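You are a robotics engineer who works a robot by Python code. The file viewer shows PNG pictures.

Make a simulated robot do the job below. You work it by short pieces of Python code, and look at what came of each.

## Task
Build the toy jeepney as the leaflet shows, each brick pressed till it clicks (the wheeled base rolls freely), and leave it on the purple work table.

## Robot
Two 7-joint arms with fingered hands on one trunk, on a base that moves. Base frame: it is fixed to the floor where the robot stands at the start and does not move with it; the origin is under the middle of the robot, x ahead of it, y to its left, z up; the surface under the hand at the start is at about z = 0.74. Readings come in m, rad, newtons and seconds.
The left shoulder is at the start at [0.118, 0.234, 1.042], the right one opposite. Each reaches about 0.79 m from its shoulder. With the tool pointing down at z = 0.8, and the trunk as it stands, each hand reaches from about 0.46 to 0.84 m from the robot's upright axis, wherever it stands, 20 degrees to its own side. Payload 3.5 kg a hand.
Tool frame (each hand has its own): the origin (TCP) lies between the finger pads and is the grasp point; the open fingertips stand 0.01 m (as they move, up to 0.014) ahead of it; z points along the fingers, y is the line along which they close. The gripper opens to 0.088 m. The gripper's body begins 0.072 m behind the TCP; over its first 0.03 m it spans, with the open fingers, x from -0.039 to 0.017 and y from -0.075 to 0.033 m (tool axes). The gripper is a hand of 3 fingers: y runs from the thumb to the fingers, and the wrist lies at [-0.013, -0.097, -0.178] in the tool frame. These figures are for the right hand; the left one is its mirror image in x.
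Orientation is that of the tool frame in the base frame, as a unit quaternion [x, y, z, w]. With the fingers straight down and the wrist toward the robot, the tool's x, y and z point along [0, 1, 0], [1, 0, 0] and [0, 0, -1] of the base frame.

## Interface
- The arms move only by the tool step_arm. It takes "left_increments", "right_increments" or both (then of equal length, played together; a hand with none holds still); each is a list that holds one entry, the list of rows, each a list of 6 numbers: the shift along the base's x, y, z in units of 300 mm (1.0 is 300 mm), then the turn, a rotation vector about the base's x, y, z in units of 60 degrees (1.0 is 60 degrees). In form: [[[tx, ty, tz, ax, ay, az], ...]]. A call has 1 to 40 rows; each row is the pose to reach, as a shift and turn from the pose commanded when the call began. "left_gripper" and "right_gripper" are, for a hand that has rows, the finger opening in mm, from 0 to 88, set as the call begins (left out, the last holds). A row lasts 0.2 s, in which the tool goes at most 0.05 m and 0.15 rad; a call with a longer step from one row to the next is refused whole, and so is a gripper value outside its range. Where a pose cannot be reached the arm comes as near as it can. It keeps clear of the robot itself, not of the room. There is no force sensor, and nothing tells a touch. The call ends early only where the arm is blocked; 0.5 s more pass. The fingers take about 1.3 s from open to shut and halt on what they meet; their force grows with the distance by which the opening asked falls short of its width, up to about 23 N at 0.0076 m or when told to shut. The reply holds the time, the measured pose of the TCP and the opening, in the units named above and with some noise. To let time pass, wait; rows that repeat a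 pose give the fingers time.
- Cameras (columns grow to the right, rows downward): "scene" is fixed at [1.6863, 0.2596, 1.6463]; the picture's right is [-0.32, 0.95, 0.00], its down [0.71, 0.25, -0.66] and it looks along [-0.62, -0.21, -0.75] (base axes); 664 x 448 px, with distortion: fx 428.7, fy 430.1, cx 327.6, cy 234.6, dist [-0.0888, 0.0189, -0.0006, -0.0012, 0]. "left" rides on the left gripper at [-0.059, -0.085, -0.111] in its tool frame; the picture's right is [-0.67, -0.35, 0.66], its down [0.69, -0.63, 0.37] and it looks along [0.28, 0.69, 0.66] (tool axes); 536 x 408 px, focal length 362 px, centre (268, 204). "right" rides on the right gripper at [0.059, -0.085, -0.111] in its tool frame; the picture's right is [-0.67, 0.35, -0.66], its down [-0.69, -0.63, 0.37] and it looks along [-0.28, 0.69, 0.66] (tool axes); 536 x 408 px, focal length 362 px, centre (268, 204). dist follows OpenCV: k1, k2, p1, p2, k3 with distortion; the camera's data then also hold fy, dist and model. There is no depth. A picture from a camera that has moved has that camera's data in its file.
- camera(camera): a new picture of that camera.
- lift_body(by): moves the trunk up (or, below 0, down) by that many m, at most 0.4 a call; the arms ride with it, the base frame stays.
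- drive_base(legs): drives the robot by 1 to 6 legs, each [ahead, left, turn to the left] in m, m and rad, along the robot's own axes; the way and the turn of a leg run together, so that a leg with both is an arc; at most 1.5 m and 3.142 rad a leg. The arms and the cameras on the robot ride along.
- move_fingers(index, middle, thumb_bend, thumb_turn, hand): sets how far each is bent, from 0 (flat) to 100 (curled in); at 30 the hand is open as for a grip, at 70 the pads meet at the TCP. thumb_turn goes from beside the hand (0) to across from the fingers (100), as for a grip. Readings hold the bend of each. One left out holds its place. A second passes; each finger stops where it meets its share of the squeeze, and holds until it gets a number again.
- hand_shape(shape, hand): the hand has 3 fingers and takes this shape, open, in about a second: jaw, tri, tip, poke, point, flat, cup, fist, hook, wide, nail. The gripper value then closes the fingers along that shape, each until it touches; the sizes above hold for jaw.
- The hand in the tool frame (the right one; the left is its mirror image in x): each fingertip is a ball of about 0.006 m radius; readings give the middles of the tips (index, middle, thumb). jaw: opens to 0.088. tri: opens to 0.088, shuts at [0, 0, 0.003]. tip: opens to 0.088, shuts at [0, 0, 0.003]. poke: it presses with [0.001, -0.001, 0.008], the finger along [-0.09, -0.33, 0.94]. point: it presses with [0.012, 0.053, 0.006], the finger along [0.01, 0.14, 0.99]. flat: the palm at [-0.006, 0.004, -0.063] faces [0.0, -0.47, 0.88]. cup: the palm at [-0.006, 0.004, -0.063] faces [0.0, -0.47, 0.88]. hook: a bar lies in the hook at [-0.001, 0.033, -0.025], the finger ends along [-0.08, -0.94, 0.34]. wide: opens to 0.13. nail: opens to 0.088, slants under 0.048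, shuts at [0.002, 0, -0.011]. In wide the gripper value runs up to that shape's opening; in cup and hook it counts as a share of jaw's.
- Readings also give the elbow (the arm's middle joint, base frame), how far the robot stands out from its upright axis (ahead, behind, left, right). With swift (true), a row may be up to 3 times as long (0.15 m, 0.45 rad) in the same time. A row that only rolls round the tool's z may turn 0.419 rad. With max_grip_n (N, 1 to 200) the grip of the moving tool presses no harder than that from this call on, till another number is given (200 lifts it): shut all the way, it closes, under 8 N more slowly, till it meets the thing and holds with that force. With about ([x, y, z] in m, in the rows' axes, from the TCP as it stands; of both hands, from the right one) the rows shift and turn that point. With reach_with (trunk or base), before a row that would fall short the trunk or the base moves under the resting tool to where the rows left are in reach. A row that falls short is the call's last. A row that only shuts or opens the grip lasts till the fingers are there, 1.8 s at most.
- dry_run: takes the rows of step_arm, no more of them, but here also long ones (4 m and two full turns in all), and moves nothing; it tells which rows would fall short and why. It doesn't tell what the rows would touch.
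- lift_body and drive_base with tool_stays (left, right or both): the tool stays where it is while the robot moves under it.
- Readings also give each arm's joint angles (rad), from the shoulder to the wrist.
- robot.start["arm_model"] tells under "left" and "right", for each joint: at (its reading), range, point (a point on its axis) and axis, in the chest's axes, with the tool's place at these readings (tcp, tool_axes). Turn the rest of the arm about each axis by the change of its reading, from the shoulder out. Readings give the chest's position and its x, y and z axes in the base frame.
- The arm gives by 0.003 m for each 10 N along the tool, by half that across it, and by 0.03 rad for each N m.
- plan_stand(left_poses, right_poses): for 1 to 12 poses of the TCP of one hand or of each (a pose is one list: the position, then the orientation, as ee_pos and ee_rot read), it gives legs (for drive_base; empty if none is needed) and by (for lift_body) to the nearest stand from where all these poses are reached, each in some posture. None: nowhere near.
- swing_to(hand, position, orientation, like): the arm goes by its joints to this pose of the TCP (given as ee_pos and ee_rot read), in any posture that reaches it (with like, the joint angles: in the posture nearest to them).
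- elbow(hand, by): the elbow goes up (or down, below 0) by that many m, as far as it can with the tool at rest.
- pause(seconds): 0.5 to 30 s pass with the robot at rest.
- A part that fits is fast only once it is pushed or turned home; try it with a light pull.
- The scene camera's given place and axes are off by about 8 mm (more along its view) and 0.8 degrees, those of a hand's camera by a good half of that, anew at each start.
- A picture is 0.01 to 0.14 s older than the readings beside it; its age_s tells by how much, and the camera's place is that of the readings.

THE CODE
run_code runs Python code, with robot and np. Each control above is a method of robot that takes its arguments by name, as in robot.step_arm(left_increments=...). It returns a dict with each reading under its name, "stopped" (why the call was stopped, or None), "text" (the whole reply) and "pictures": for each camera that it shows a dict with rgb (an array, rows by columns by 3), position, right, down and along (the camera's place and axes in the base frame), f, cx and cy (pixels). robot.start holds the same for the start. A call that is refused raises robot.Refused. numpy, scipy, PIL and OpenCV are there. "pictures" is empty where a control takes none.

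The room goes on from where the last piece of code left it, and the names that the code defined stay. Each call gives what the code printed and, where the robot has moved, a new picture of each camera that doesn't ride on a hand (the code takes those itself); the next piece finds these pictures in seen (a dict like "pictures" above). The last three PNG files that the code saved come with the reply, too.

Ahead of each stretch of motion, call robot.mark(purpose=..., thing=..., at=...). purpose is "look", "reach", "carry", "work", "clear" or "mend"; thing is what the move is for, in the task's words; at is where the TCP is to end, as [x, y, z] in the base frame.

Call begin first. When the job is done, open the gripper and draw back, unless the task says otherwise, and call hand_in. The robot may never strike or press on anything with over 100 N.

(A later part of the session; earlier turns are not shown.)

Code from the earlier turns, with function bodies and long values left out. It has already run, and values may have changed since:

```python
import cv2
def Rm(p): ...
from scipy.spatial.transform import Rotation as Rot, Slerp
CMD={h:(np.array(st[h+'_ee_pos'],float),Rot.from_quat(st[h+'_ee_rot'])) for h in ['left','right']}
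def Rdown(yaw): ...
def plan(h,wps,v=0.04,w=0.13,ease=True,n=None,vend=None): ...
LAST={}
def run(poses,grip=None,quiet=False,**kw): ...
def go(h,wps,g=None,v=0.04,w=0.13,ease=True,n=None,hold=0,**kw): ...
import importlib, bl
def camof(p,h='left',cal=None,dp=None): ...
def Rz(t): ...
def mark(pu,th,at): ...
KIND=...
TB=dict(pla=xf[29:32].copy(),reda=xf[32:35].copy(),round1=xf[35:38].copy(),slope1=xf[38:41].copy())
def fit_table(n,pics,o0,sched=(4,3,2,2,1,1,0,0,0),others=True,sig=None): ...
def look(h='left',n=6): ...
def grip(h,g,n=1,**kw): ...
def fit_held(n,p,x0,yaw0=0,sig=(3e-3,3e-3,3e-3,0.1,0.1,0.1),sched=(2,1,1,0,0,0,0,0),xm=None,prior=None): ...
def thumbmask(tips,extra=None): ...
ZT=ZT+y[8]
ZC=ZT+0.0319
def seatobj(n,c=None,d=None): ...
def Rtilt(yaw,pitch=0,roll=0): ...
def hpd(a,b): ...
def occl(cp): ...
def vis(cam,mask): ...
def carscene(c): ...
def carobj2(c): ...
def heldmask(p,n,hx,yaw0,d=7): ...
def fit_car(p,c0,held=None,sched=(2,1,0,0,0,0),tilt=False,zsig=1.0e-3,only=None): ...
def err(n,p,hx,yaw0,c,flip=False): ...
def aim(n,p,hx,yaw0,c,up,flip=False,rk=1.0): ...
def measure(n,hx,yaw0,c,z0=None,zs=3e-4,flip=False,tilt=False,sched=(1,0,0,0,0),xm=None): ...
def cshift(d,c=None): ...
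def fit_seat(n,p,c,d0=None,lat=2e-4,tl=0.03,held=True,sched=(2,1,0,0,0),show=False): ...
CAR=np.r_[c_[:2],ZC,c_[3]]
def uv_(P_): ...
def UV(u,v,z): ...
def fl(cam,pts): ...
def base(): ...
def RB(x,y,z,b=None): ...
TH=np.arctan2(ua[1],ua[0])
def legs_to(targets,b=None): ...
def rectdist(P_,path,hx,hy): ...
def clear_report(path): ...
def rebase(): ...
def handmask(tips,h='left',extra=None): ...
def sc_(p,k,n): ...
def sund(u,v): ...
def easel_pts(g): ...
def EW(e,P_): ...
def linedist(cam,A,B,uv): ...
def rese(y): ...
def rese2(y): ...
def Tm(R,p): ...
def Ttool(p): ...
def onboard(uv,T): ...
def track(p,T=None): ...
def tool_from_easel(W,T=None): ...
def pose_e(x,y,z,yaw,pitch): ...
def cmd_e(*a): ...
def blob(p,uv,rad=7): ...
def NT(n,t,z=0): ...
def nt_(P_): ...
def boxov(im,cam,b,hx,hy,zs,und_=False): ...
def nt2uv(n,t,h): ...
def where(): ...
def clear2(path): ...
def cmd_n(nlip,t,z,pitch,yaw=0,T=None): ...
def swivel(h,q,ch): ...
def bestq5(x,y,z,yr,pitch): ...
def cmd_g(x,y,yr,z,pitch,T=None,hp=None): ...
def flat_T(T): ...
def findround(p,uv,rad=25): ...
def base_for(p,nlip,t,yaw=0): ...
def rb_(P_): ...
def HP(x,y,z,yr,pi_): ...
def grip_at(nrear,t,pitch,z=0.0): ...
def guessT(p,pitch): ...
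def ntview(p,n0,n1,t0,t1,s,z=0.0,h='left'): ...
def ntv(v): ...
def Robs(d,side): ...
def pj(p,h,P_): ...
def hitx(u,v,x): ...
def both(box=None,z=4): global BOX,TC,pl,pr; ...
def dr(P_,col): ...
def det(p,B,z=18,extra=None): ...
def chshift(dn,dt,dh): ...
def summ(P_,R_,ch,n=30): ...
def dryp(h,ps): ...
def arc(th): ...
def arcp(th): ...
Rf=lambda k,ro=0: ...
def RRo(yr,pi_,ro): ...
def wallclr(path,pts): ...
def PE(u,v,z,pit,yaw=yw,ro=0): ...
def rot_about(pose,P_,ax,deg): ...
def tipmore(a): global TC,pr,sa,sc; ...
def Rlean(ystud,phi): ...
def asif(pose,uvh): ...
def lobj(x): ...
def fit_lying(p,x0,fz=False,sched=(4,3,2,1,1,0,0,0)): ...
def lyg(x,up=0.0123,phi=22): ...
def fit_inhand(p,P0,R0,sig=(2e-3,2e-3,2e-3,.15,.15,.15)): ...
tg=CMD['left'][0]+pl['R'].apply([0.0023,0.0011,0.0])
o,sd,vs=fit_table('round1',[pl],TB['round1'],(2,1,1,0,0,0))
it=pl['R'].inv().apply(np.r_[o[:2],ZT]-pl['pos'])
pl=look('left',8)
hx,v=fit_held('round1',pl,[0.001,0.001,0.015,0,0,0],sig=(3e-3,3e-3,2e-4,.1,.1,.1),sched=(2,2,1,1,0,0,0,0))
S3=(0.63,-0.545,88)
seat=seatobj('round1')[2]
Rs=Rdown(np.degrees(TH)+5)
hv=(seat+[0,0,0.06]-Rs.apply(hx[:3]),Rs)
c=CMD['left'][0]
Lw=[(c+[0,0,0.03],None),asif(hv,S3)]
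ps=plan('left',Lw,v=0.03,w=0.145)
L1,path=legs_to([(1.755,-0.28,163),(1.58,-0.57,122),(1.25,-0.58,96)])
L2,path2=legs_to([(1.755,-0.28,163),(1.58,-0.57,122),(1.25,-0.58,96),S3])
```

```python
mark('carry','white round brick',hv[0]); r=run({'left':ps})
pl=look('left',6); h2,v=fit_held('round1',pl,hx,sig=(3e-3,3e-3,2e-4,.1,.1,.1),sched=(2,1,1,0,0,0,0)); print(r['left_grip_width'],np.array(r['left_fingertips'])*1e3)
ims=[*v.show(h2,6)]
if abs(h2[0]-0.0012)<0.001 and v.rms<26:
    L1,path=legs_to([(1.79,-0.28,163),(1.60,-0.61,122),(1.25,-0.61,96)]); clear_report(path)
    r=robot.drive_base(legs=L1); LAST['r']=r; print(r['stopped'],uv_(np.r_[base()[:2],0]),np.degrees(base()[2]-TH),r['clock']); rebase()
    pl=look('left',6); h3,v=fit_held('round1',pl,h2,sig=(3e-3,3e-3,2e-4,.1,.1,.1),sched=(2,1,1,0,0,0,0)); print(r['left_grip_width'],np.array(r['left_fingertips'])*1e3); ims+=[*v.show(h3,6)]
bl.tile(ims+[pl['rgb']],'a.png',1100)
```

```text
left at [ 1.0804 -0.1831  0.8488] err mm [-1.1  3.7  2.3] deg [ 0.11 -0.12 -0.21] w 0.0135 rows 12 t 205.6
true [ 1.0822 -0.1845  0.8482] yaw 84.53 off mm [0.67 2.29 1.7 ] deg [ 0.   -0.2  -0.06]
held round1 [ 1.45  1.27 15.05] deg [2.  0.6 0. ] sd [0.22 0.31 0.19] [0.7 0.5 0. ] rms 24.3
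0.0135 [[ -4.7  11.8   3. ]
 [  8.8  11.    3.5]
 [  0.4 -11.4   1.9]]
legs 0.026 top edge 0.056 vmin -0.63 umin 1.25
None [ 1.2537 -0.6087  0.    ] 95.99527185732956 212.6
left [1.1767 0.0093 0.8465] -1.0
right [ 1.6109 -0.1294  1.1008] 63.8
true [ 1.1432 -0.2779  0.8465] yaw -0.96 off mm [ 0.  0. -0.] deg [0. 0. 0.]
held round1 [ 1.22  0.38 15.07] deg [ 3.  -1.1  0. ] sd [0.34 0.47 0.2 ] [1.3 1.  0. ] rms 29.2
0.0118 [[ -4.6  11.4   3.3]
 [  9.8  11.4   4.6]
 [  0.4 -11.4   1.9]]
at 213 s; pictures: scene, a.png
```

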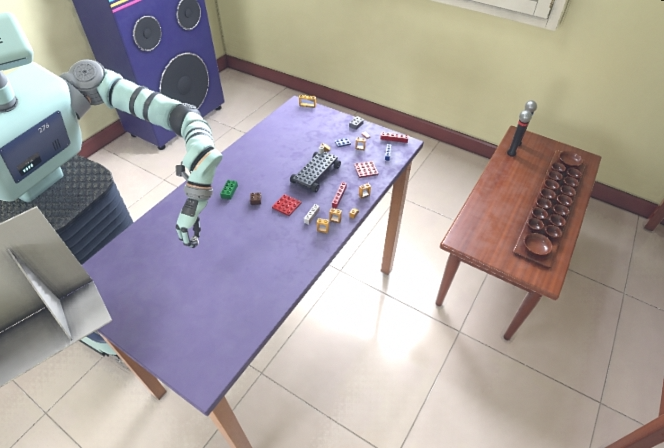

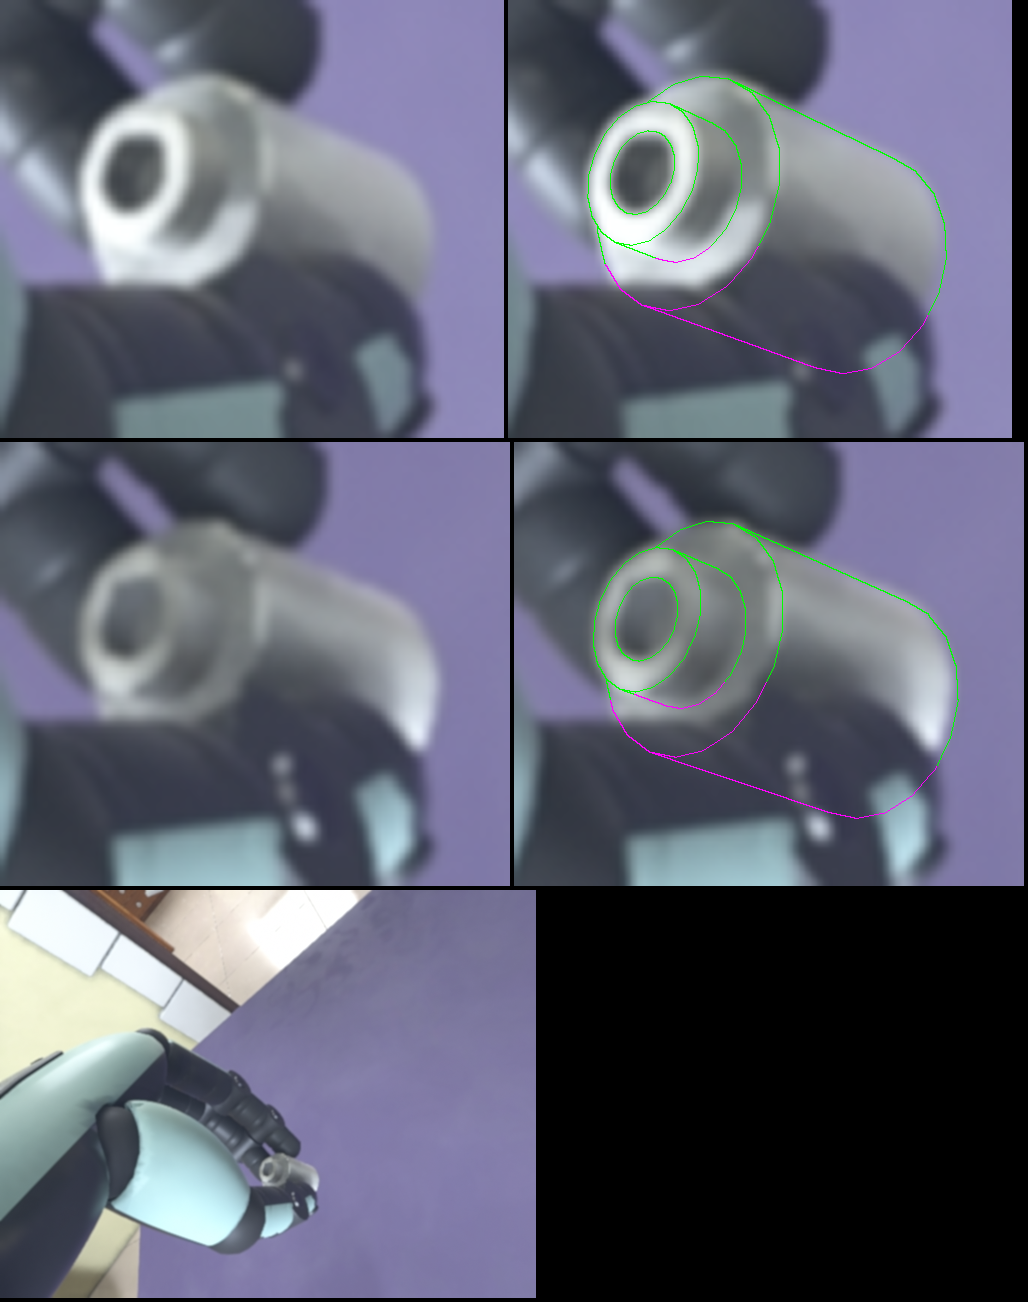

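```python
L2,path=legs_to([S3]); r=robot.drive_base(legs=L2); LAST['r']=r; print(r['stopped'],uv_(np.r_[base()[:2],0]),np.degrees(base()[2]-TH),r['clock'],r['left_joint angles']); rebase()
print(CAR); pl=look('left',8); h3,v=fit_held('round1',pl,h3,sig=(3e-3,3e-3,2e-4,.1,.1,.1),sched=(1,0,0,0,0))
c2,vc=fit_car(pl,CAR,('round1',h3,0),sched=(5,4,3,2,1,0,0,0),zsig=2e-3); err('round1',pl,h3,0,c2)
bl.tile([pl['rgb'],vc.show(c2,3)[1]],'a.png')
```

```text
None [ 0.6411 -0.5445  0.    ] 88.08845428452419 216.5 [1.459, 0.532, -0.717, 1.185, 1.963, -1.595, -0.188]
left [0.6503 0.0796 0.8476] -9.0
right [ 1.0593 -0.1206  1.1007] 55.7
[ 0.7069 -0.1157  0.7715  2.9182]
true [ 0.6499 -0.0814  0.8476] yaw -9.04 off mm [0. 0. 0.] deg [ 0. -0. -0.]
held round1 [ 1.49  0.39 15.07] deg [ 2.1 -0.5  0. ] sd [0.19 0.33 0.19] [0.8 0.6 0. ] rms 24.2
car [ 708.61 -115.2   771.93] [167.02   0.     0.  ] sd [0.06 0.03 0.1 ] [0.03 0.   0.  ] rms 13.7
off seat (car axes) mm [-7.57  2.78 60.64] deg [  2.1  -0.9 -86.1]
at 217 s; pictures: scene, a.png
```

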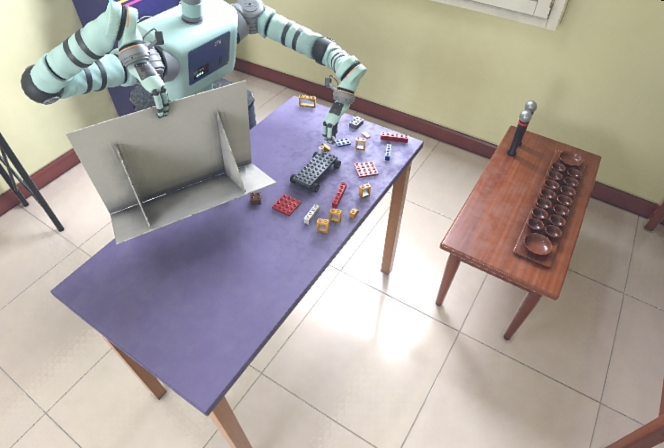

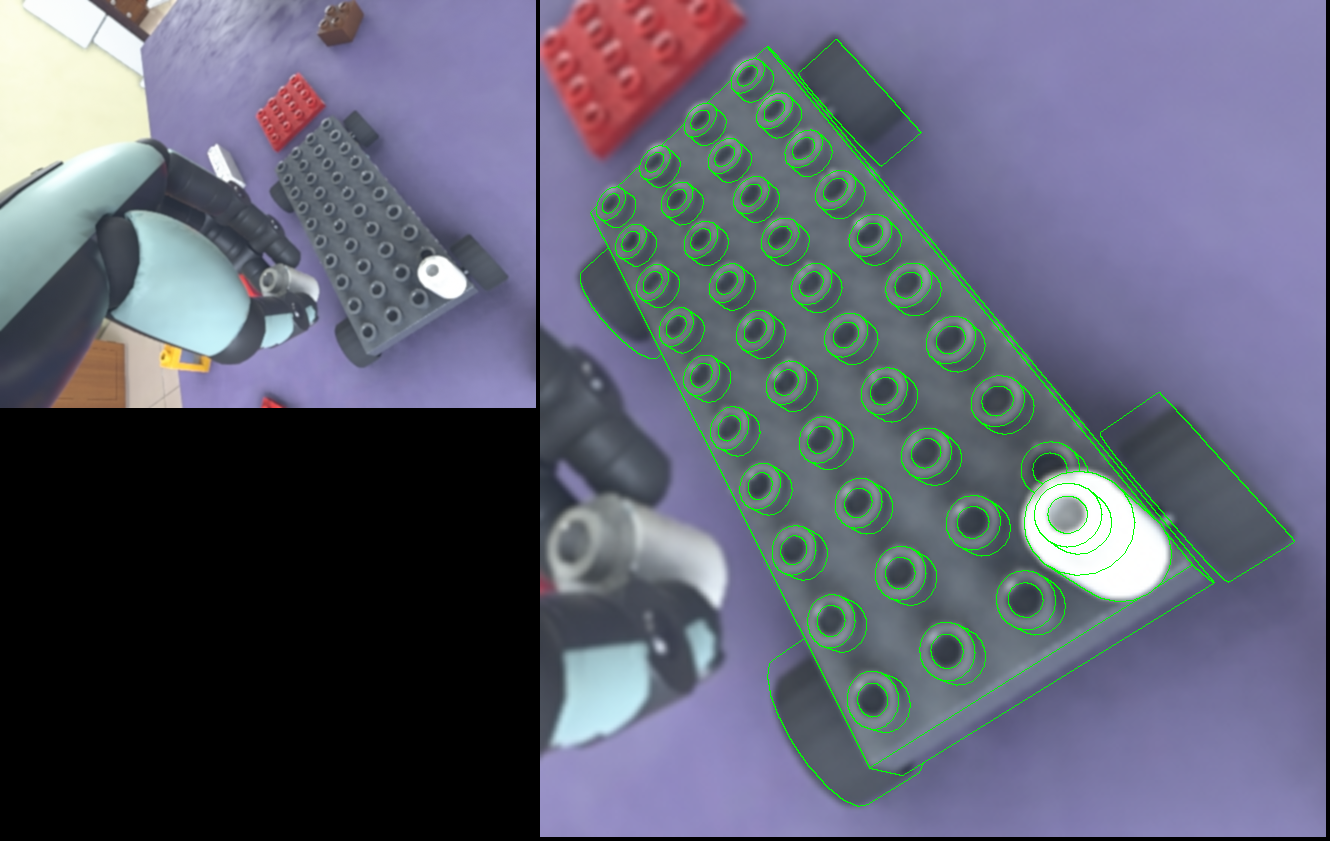

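```python
CAR=c2[:4].copy(); CAR[2]=ZC
def shift_to(p,e,c,up,dR=None):
    """command that removes the measured offset e (car axes), leaving 'up' above the seat"""
    return CMD['left'][0]+Rz(c[3])@(np.array([0,0,up])-e)
e,a=err('round1',pl,h3,0,c2); tg=shift_to(pl,e,c2,0.0075)
Rn=Rot.from_rotvec(-Rz(c2[3])@np.array([a[0],a[1],0])*0.0)*CMD['left'][1]
mark('carry','white round brick',tg); r=go('left',[(tg+[0,0,0.02],None),(tg,None)],v=0.02,quiet=True)
p=measure('round1',h3,0,c2,z0=0.0151,zs=2e-4); bl.tile([p['rgb'],p['v'].show(p['hx'],6)[1]],'a.png')
```

```text
off seat (car axes) mm [-7.57  2.78 60.64] deg [  2.1  -0.9 -86.1]
true [ 0.643  -0.0767  0.793 ] yaw -8.98 off mm [-0.19  0.26 -1.49] deg [-0.12  0.2   0.06]
w 0.0117 [[-4.6, 11.4, 3.3], [8.9, 9.9, 3.8], [0.4, -11.4, 1.9]] t 217.7
held round1 [ 1.54  0.64 15.12] deg [ 1.7 -0.3  0. ] sd [0.14 0.26 0.19] [0.6 0.5 0. ] rms 23.8
car [ 709.03 -114.8   769.86] [167.06   0.     0.  ] sd [0.06 0.03 0.07] [0.03 0.   0.  ] rms 16.4
off seat (car axes) mm [0.36 0.2  8.03] deg [  1.9  -0.8 -86. ]
at 218 s; pictures: scene, a.png
```

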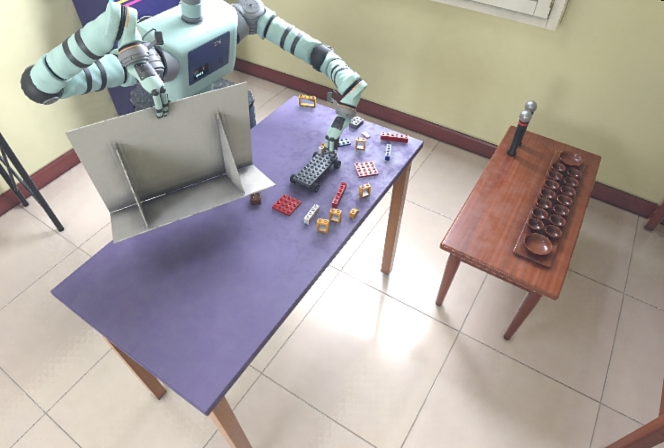

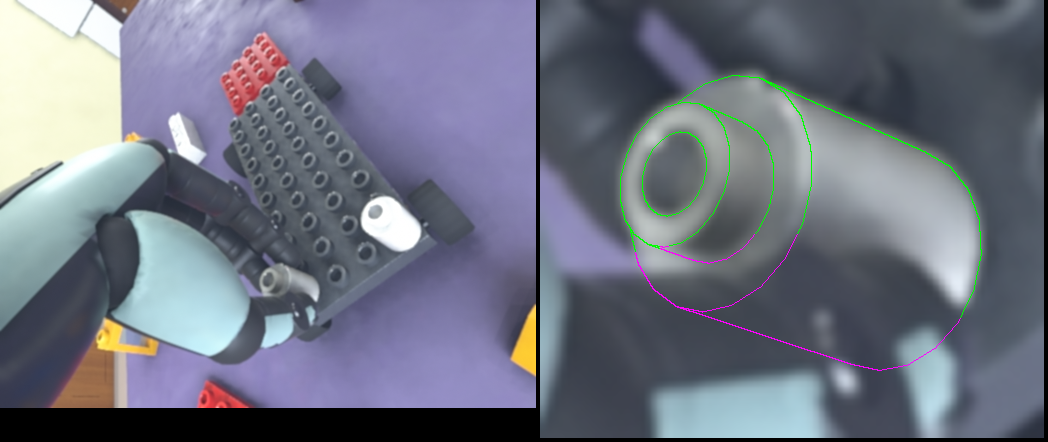

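```python
c2=p['car']; t1=shift_to(p,p['e'],c2,0.005); t2=shift_to(p,p['e'],c2,-0.0025)
mark('work','white round brick',t2); Rc_=CMD['left'][1]
ps=[(t1,Rc_)]+[(t1+(t2-t1)*k,Rc_) for k in (0.3,0.6,0.85,1.0)]
r=run({'left':ps},{'left':10},max_grip_n=5)
p=measure('round1',p['hx'],0,c2,zs=1.5e-3,tilt=True); d,v=fit_seat('round1',p,p['car'])
bl.tile([p['rgb'],p['v'].show(p['hx'],6)[1],v.show(d,6)[1]],'a.png',1600)
```

```text
left at [ 0.6438 -0.0755  0.7858] err mm [0.2 1.4 1.8] deg [ 0.21  0.07 -0.2 ] w 0.0091 rows 5 t 219.1
true [ 0.6437 -0.0781  0.7846] yaw -9.16 off mm [ 0.13 -1.2   0.66] deg [ 0.    0.01 -0.12]
w 0.0091 [[-5.6, 11.1, 3.4], [8.9, 9.9, 3.8], [-0.1, -12.8, 2.7]] t 219.1
held round1 [ 3.72  2.21 14.32] deg [-4.2  8.2  0. ] sd [0.49 0.82 0.93] [1.5 1.  0. ] rms 26.4
car [ 707.79 -114.53  770.73] [167.37  -0.01  -0.7 ] sd [0.14 0.06 0.15] [0.05 0.14 0.09] rms 28.9
off seat (car axes) mm [-3.53 -1.36 -1.25] deg [-10.   -2.6 -86.3]
seat fit round1 [ 0.   -0.07  0.46] deg [-0.5  0.8  0. ] rms 27.0
at 219 s; pictures: scene, a.png
```

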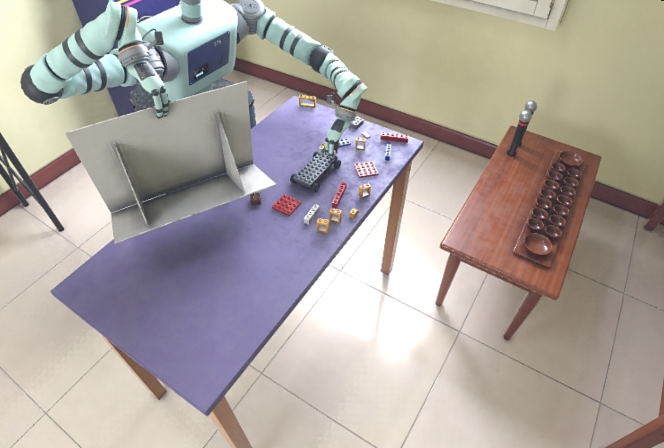

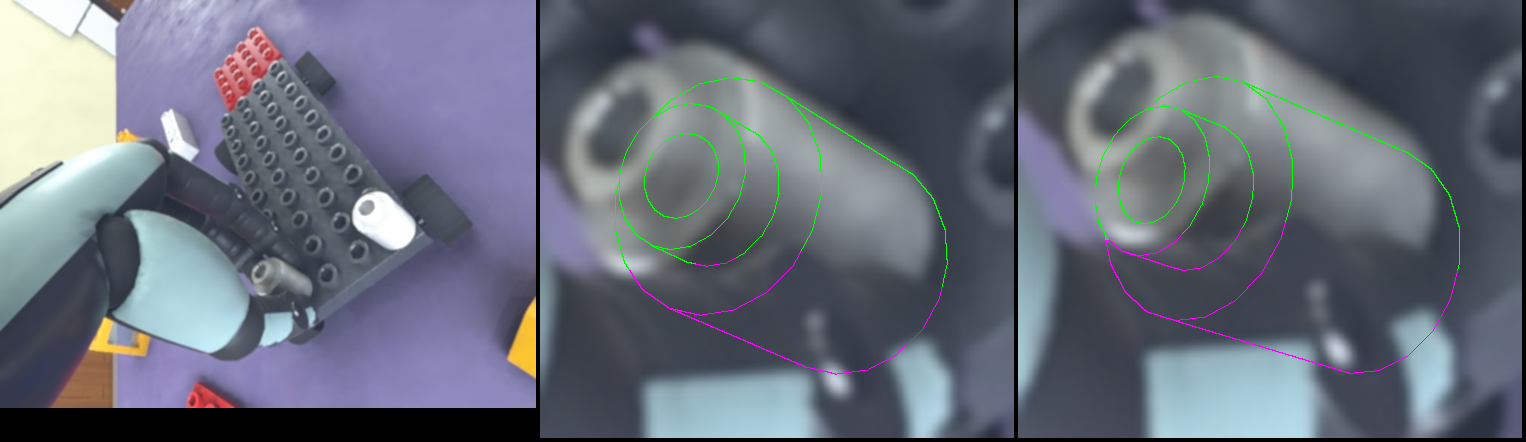

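```python
pp=p; res=[]
for z in (0.011,0.013,0.015):
    x0=[0.0015+(z-0.012)*0.48,0.0015+(z-0.012)*0.67,z,0.2,0,0]
    h,v=fit_held('round1',pp,x0,sig=(5e-3,5e-3,2e-4,.3,.3,.1),sched=(5,4,3,2,2,1,1,0,0,0,0,0)); res.append((h,v))
c3,vc=fit_car(pp,pp['car'],('round1',res[1][0],0),sched=(2,1,1,0,0,0,0),tilt=True)
for h,v in res: err('round1',pp,h,0,c3)
bl.tile([*res[0][1].show(res[0][0],6),res[1][1].show(res[1][0],6)[1],vc.show(c3,3)[1]],'a.png',1560)
```

```text
held round1 [ 2.31 -0.29 11.02] deg [18.3 -1.7  0. ] sd [0.26 0.36 0.19] [1.3 0.9 0. ] rms 24.7
held round1 [ 3.38  1.95 13.01] deg [9.  2.3 0. ] sd [0.21 0.3  0.19] [0.9 0.7 0. ] rms 19.1
held round1 [ 4.14  3.35 14.98] deg [9.4 1.4 0. ] sd [0.2  0.33 0.19] [0.9 0.7 0. ] rms 19.6
car [ 707.61 -115.43  770.11] [166.96   0.22   0.26] sd [0.08 0.03 0.08] [0.03 0.07 0.04] rms 17.4
off seat (car axes) mm [-0.93 -0.21  3.91] deg [ 16.  -12.5 -85.3]
off seat (car axes) mm [-3.09 -1.43  1.92] deg [  5.6  -8.7 -85.9]
off seat (car axes) mm [-4.42 -2.29 -0.06] deg [  6.6  -8.4 -85.9]
at 219 s; pictures: a.png
```

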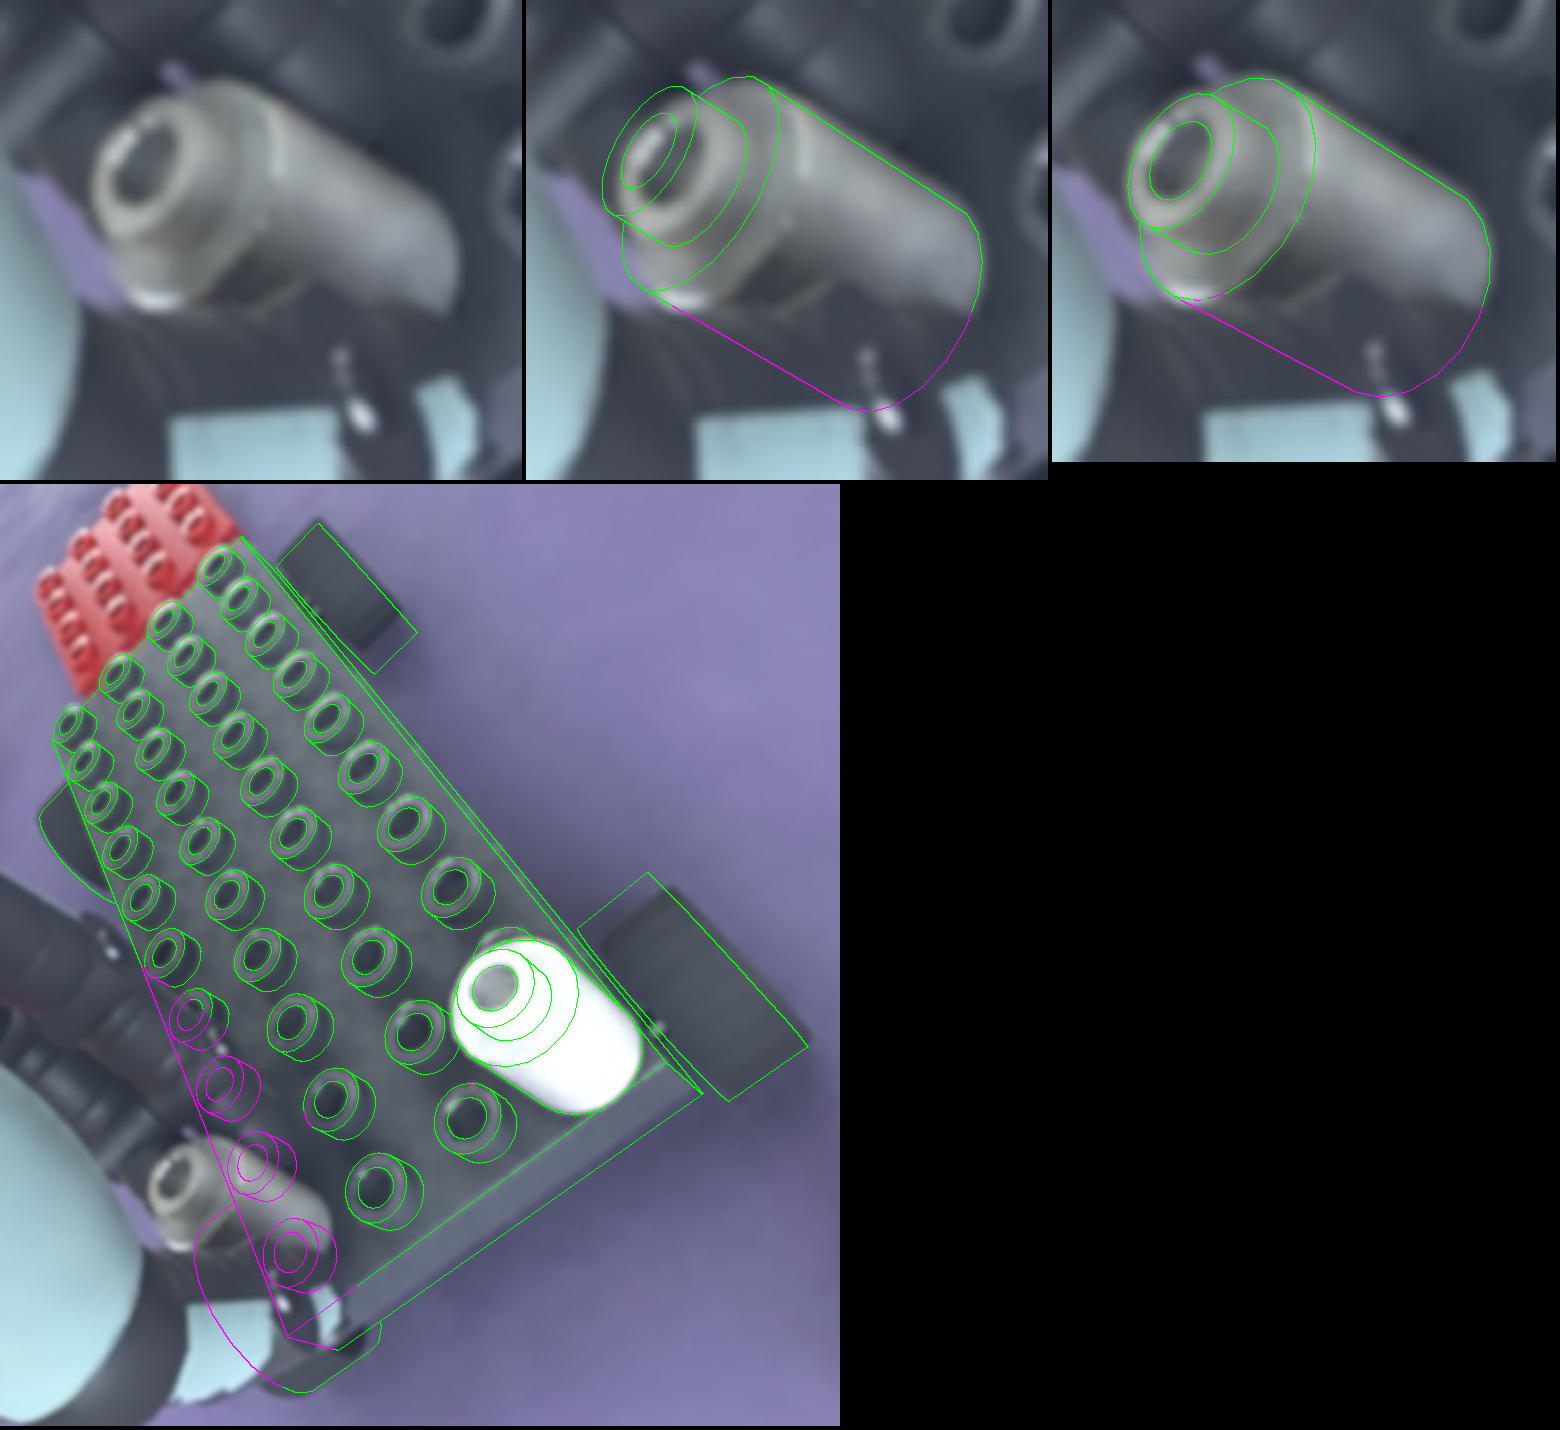

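```python
t1=CMD['left'][0]+Rz(c3[3])@np.array([0.0016,0.0006,0.0005]); t2=t1+[0,0,0.0045]
mark('mend','white round brick',t2); r=run({'left':[(t1,Rc_),(t1,Rc_),(t1*0.5+t2*0.5,Rc_),(t2,Rc_)]},{'left':20})
p=look('left',12); print(np.array(p['tips'])*1e3)
c3,vc=fit_car(p,c3,('round1',[0.002,0,0.015,0,0,0],0),sched=(2,1,1,0,0,0,0),tilt=True)
ims=[p['rgb']]
for z in (0.0045,0.0):
    cam=camof(p); v=bl.View(p['rgb'],lambda d:(cam,[seatobj('round1',c3,d)]),thumbmask(p['tips']),1.1); x0=np.array([0,0,z,0,0,0])
    d,sd=bl.solve([v],x0,[2e-4]*3+[0.01,0.01,0],(x0,np.array([4e-3,4e-3,1e-4,.2,.2,.2])),(4,3,2,1,1,0,0,0,0)); print((d[:3]*1e3).round(2),np.degrees(d[3:]).round(1),v.rms); ims.append(v.show(d,6)[1])
bl.tile(ims,'a.png',1600)
```

```text
left at [ 0.6392 -0.077   0.7898] err mm [-2.7  0.1  0.8] deg [ 0.21  0.07 -0.04] w 0.019 rows 4 t 220.3
true [ 0.6428 -0.0781  0.7891] yaw -8.94 off mm [ 0.85 -1.02  0.12] deg [-0.04  0.01  0.1 ]
[[ -4.8  17.5   4.5]
 [  8.9  16.6   3.1]
 [  0.1 -16.9   3.2]]
car [ 708.59 -115.14  772.11] [167.12   0.59  -0.05] sd [0.1  0.03 0.09] [0.03 0.07 0.05] rms 17.2
[-0.39 -0.32  4.49] [-6.9 -2.2  0. ] 30.11992620328234
[-3.44 -2.64 -0.  ] [-10.4   3.5   0. ] 28.259557347922506
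at 220 s; pictures: scene, a.png
```

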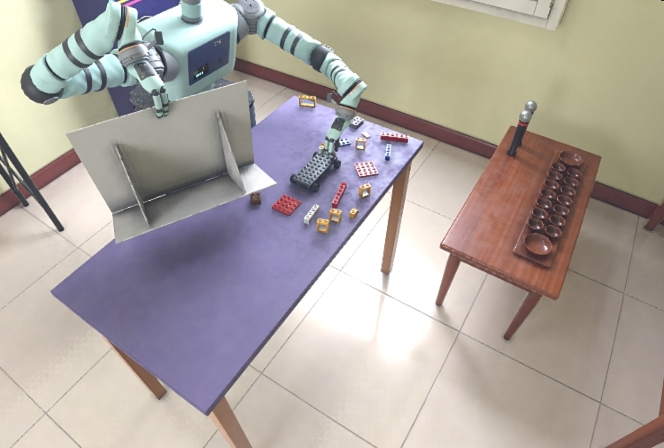

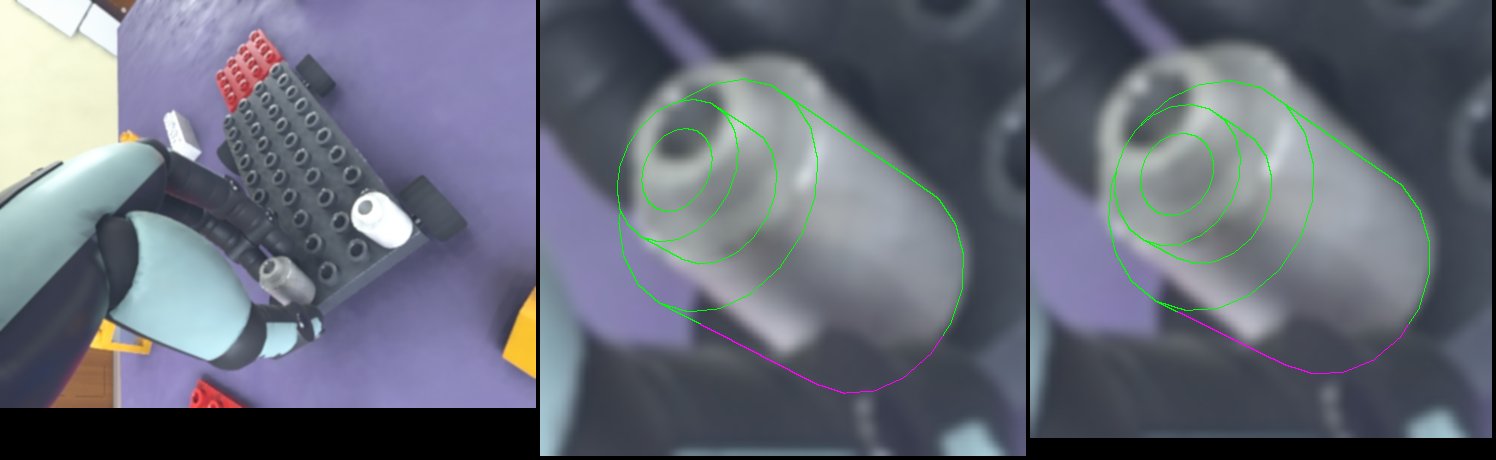

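```python
def fit_free(n,p,c,x0,sig=(5e-3,5e-3,1e-4,.4,.4,.2),sched=(4,3,2,2,1,1,0,0,0,0,0),mask=None):
    cam=camof(p); v=bl.View(p['rgb'],lambda d:(cam,[seatobj(n,c,d)]),thumbmask(p['tips']) if mask is None else mask,1.1); x0=np.array(x0,float)
    d,sd=bl.solve([v],x0,[2e-4]*3+[0.01,0.01,0 if KIND[n]=='round' else 0.01],(x0,np.array(sig)),sched); print((d[:3]*1e3).round(2),np.degrees(d[3:]).round(1),'rms',round(v.rms,1),'sd',(sd[:3]*1e3).round(2)); return d,v
ims=[]
for z in (0.002,0.004,0.006):
    k=z-0.004; d,v=fit_free('round1',p,c3,[-0.0008+k*0.68,-0.0005+k*0.48,z,0,-0.27,0]); ims.append(v.show(d,6)[1])
    o=seatobj('round1',c3,d); b=p['R'].inv().apply(o[2]-p['pos']); a=p['R'].inv().apply(o[3][:,2]); print('  in tool',b*1e3,a)
    for T_ in np.array(p['tips']): q=T_-b; print('    tip dist',round(np.linalg.norm(q-a*(q@a))*1e3,1),'along',round((q@a)*1e3,1))
bl.tile([v.show(d,6)[0]]+ims,'a.png',1100)
```

```text
[ 0.06 -0.81  2.  ] [ -0.6 -21.2   0. ] rms 26.5 sd [0.27 0.26 0.1 ]
  in tool [ 3.4337  0.585  15.1662] [-0.0294  0.3628 -0.9314]
    tip dist 14.2 along 16.3
    tip dist 12.1 along 16.9
    tip dist 20.9 along 4.9
[1.12 0.12 4.  ] [ -0.7 -20.1   0. ] rms 27.6 sd [0.3 0.2 0.1]
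  in tool [ 2.5918 -0.536  13.1588] [-0.0303  0.345  -0.9381]
    tip dist 15.6 along 14.6
    tip dist 14.3 along 15.2
    tip dist 18.9 along 3.8
[2.97 1.46 6.  ] [  3.7 -26.6   0. ] rms 28.1 sd [0.32 0.24 0.1 ]
  in tool [ 1.3936 -2.4689 11.1443] [ 0.0372  0.4534 -0.8905]
    tip dist 16.2 along 14.7
    tip dist 15.0 along 16.1
    tip dist 16.5 along 0.5
at 220 s; pictures: a.png
```

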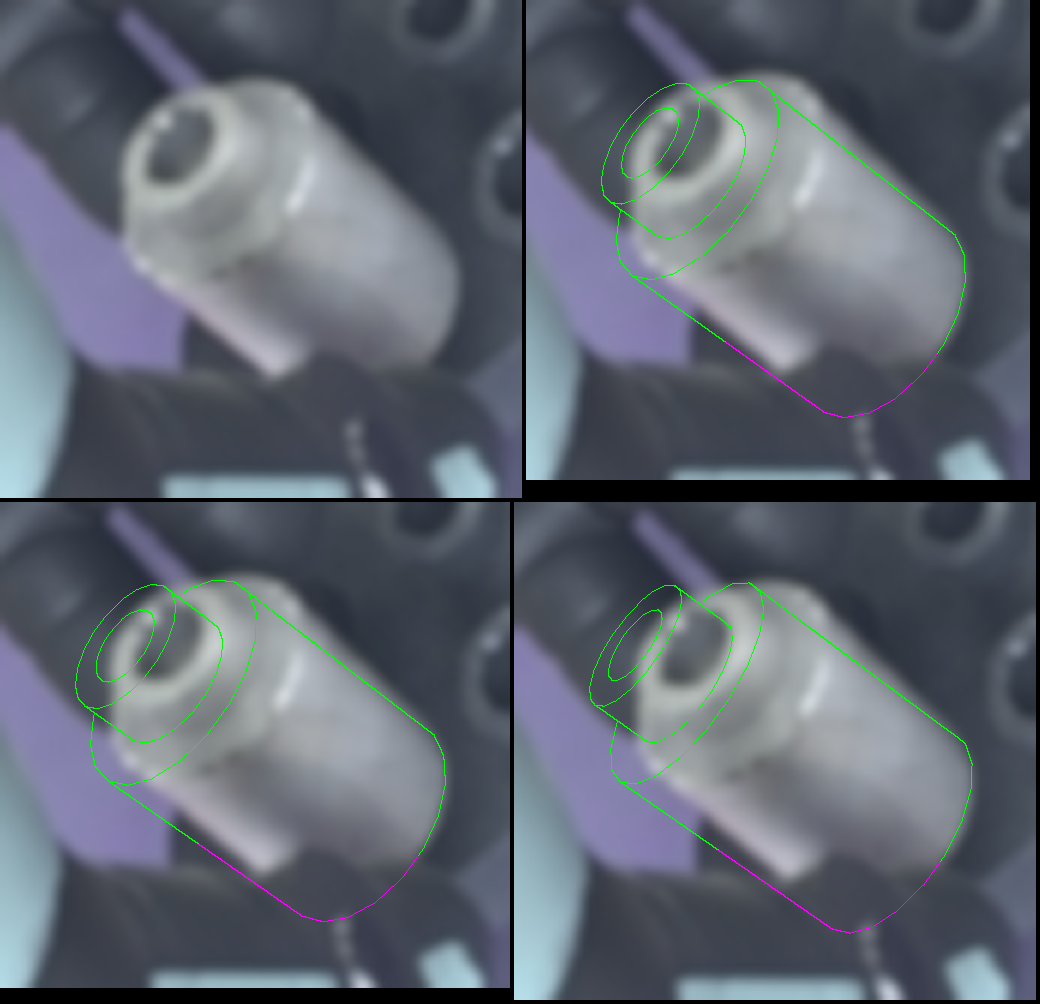

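```python
import io,contextlib
R_=[]
for rx in (-0.3,-0.2,-0.1):
    for ry in (-0.25,-0.15,-0.05):
        with contextlib.redirect_stdout(io.StringIO()): d,v=fit_free('round1',p,c3,[-0.001,-0.001,0.004,rx,ry,0],sched=(2,1,1,0,0,0,0))
        R_.append((v.rms,d,v))
R_.sort(key=lambda x:x[0])
for r_,d,v in R_[:5]: print(round(r_,1),(d[:3]*1e3).round(2),np.degrees(d[3:]).round(1))
ims=[]; d0=R_[0][1]
for z in (0.002,0.004,0.006):
    k=z-0.004; d,v=fit_free('round1',p,c3,d0+[k*0.68,k*0.48,k,0,0,0],sched=(1,0,0,0,0,0)); ims.append(v.show(d,6)[1])
    o=seatobj('round1',c3,d); b=p['R'].inv().apply(o[2]-p['pos']); a=p['R'].inv().apply(o[3][:,2]); print('  in tool',b*1e3,a,[(round(np.linalg.norm(q-a*(q@a))*1e3,1),round((q@a)*1e3,1)) for q in np.array(p['tips'])-b])
bl.tile([v.show(d,6)[0]]+ims,'a.png',1100)
```

```text
20.1 [ 0.16 -0.71  3.99] [-11.7 -10.7   0. ]
20.2 [ 0.18 -0.73  3.98] [-11.7 -10.7   0. ]
20.4 [-0.13 -0.63  3.99] [-11.7  -9.7   0. ]
20.8 [-0.35 -0.65  3.97] [-11.8  -8.8   0. ]
25.4 [ 0.69 -0.44  3.99] [ -8.7 -18.5   0. ]
[-1.31 -1.5   1.99] [-10.8 -10.8   0. ] rms 19.2 sd [0.25 0.15 0.1 ]
  in tool [ 4.0264  1.9955 15.186 ] [-0.193   0.1754 -0.9654] [(np.float64(14.7), np.float64(14.7)), (np.float64(14.4), np.float64(13.3)), (np.float64(20.9), np.float64(9.0))]
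[ 0.15 -0.69  3.97] [-11.7 -10.7   0. ] rms 20.1 sd [0.27 0.15 0.1 ]
  in tool [ 3.3275  0.4924 13.2015] [-0.2074  0.1729 -0.9629] [(np.float64(16.2), np.float64(13.0)), (np.float64(16.2), np.float64(11.4)), (np.float64(19.0), np.float64(7.3))]
[1.81 0.17 5.99] [-12.4 -11.    0. ] rms 21.5 sd [0.33 0.14 0.1 ]
  in tool [ 2.6023 -1.221  11.1689] [-0.2204  0.178  -0.959 ] [(np.float64(17.9), np.float64(11.4)), (np.float64(18.2), np.float64(9.5)), (np.float64(16.9), np.float64(5.4))]
at 220 s; pictures: a.png
```

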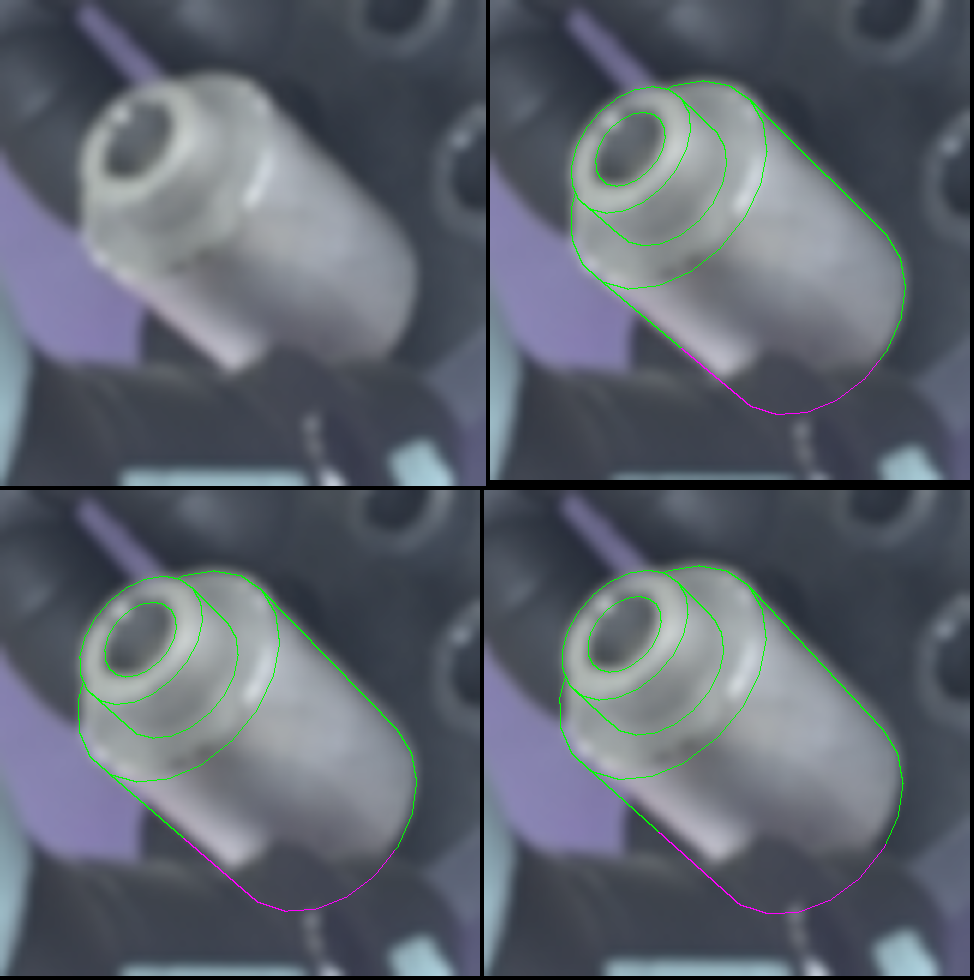

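```python
tg=CMD['left'][0]+p['R'].apply([0.0013,0.0,-0.003]); mark('mend','white round brick',tg)
r=go('left',[(tg,None)],n=1,quiet=True); r=grip('left',10,n=1,max_grip_n=4)
p=look('left',12); print(np.array(p['tips'])*1e3)
c3,vc=fit_car(p,c3,('round1',[0.002,0,0.016,0,0,0],0),sched=(2,1,1,0,0,0,0),tilt=True)
def multi(p,c,z=0.004,starts=((0,0),(-0.1,-0.1),(0.1,0.1),(-0.1,0.1),(0.1,-0.1))):
    R_=[]
    for rx,ry in starts:
        with contextlib.redirect_stdout(io.StringIO()): d,v=fit_free('round1',p,c,[0,0,z,rx,ry,0],sched=(2,1,1,0,0,0,0))
        R_.append((v.rms,d,v))
    R_.sort(key=lambda x:x[0])
    for r_,d,v in R_[:3]: print(round(r_,1),(d[:3]*1e3).round(2),np.degrees(d[3:]).round(1))
    d,v=R_[0][1:]; o=seatobj('round1',c,d); print('in tool',p['R'].inv().apply(o[2]-p['pos'])*1e3,'stud in tool',p['R'].inv().apply(seatobj('round1',c)[2]-p['pos'])*1e3); return d,v
d,v=multi(p,c3); bl.tile([p['rgb'],*v.show(d,6)],'a.png',1600)
```

```text
w 0.0133 tips [[-4.7, 12.9, 3.0], [8.7, 11.1, 3.6], [0.1, -10.3, 2.3]] t 221.6
true [ 0.6428 -0.0764  0.7914] yaw -9.03 off mm [ 0.69 -0.63 -0.54] deg [-0.14  0.13  0.02]
[[ -4.7  12.9   3. ]
 [  8.7  11.1   3.6]
 [  0.1 -10.3   2.3]]
car [ 707.95 -114.81  770.25] [167.03   0.39   0.21] sd [0.09 0.03 0.09] [0.03 0.08 0.04] rms 16.7
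22.1 [ 0.74 -0.92  3.99] [ -9.2 -12.4   0. ]
23.5 [-1.41 -1.16  3.99] [-13.   12.7   0. ]
24.3 [-1.24 -0.85  4.  ] [-0.8 14.   0. ]
in tool [ 2.3237 -0.4854 17.6091] stud in tool [ 1.3512  0.2054 21.5996]
at 222 s; pictures: scene, a.png
```

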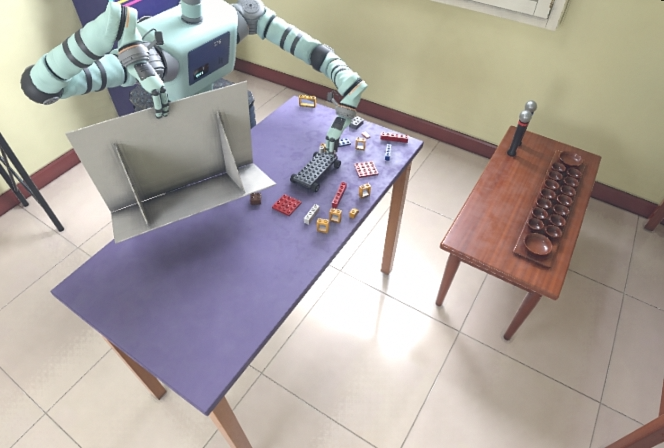

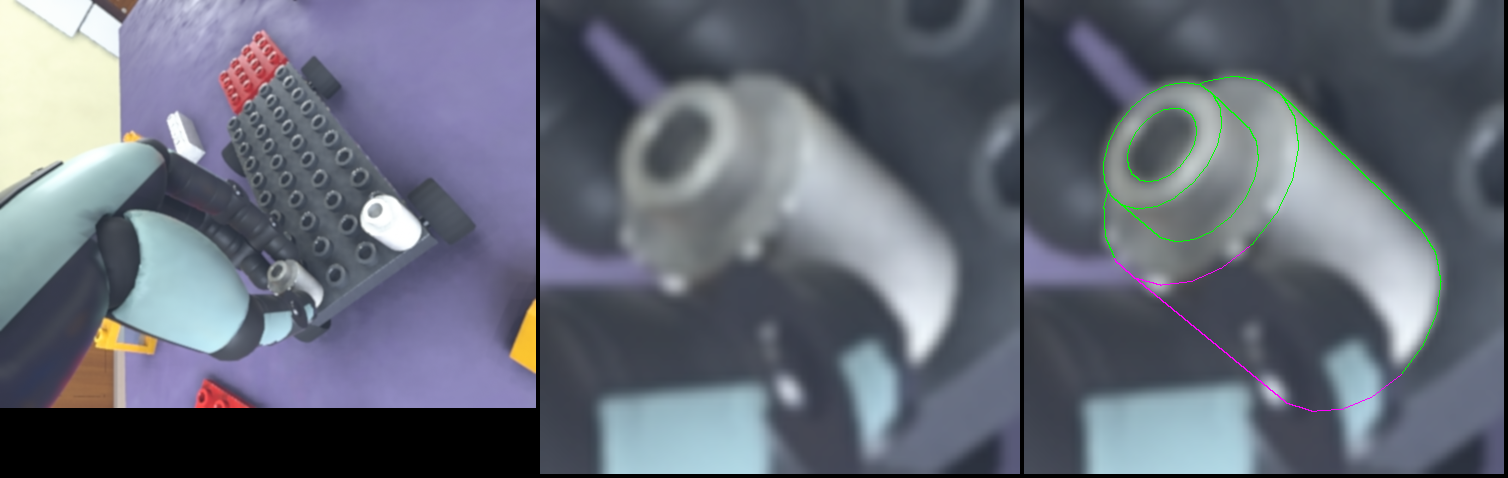

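```python
o=seatobj('round1',c3,d); foot=o[2]; axb=o[3][:,2]; Q=Rot.from_rotvec(np.cross(axb,[0,0,1])/np.linalg.norm(np.cross(axb,[0,0,1]))*np.arccos(axb[2]))
Pb=p['R'].inv().apply(foot-p['pos']); Rb=p['R'].as_matrix().T@o[3]
want=seatobj('round1',c3)[2]+[0,0,0.0052]; c0=CMD['left']
ps=[]
for k in (0.25,0.55,0.85,1.0):
    Qk=Rot.from_rotvec(Q.as_rotvec()*k); ps.append((foot+(want-foot)*k+Qk.apply(p['pos']-foot)-p['off'],Qk*c0[1]))
print(dryp('left',ps)); mark('mend','white round brick',ps[-1][0]); r=run({'left':ps})
p=look('left',12); print(np.array(p['tips'])*1e3)
xh,v=fit_inhand(p,Pb,Rb,sig=(3e-3,3e-3,2e-4,.2,.2,.2)); Pb2=Pb+xh[:3]; Rb2=Rb@cv2.Rodrigues(xh[3:])[0]
c3,vc=fit_car(p,c3,('round1',np.r_[Pb2,0.2,0.15,0],0),sched=(2,1,1,0,0,0,0),tilt=True)
def rerr(p,c,Pb,Rb):
    Rc=carobj2(c)[3]; e=Rc.T@(p['pos']+p['R'].apply(Pb)-seatobj('round1',c)[2]); a=Rc.T@p['R'].apply(Rb[:,2]); print('foot',(e*1e3).round(2),'axis deg',np.degrees(a[:2]).round(1)); return e,a
e,a=rerr(p,c3,Pb2,Rb2); bl.tile([p['rgb'],*v.show(xh,6)],'a.png',1600)
```

```text
every row is in reach
left at [ 0.6368 -0.0728  0.7949] err mm [-2.8  0.6  1.9] deg [ 0.17 -0.1  -0.33] w 0.0119 rows 4 t 223.5
true [ 0.6387 -0.0732  0.7937] yaw -8.18 off mm [-0.91  0.2   0.67] deg [ 0.02  0.04 -0.14]
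[[ -4.7  12.9   3. ]
 [  8.9  10.5   3.7]
 [  0.1 -10.3   2.3]]
in hand shift [-0.12  0.43  0.04] [-0.7  2.2  0. ] rms 24.6
car [ 707.57 -114.73  772.69] [166.95   0.62  -0.16] sd [0.11 0.04 0.09] [0.03 0.08 0.04] rms 21.9
foot [ 0.94 -0.27  3.68] axis deg [2.4 1.4]
at 224 s; pictures: scene, a.png
```

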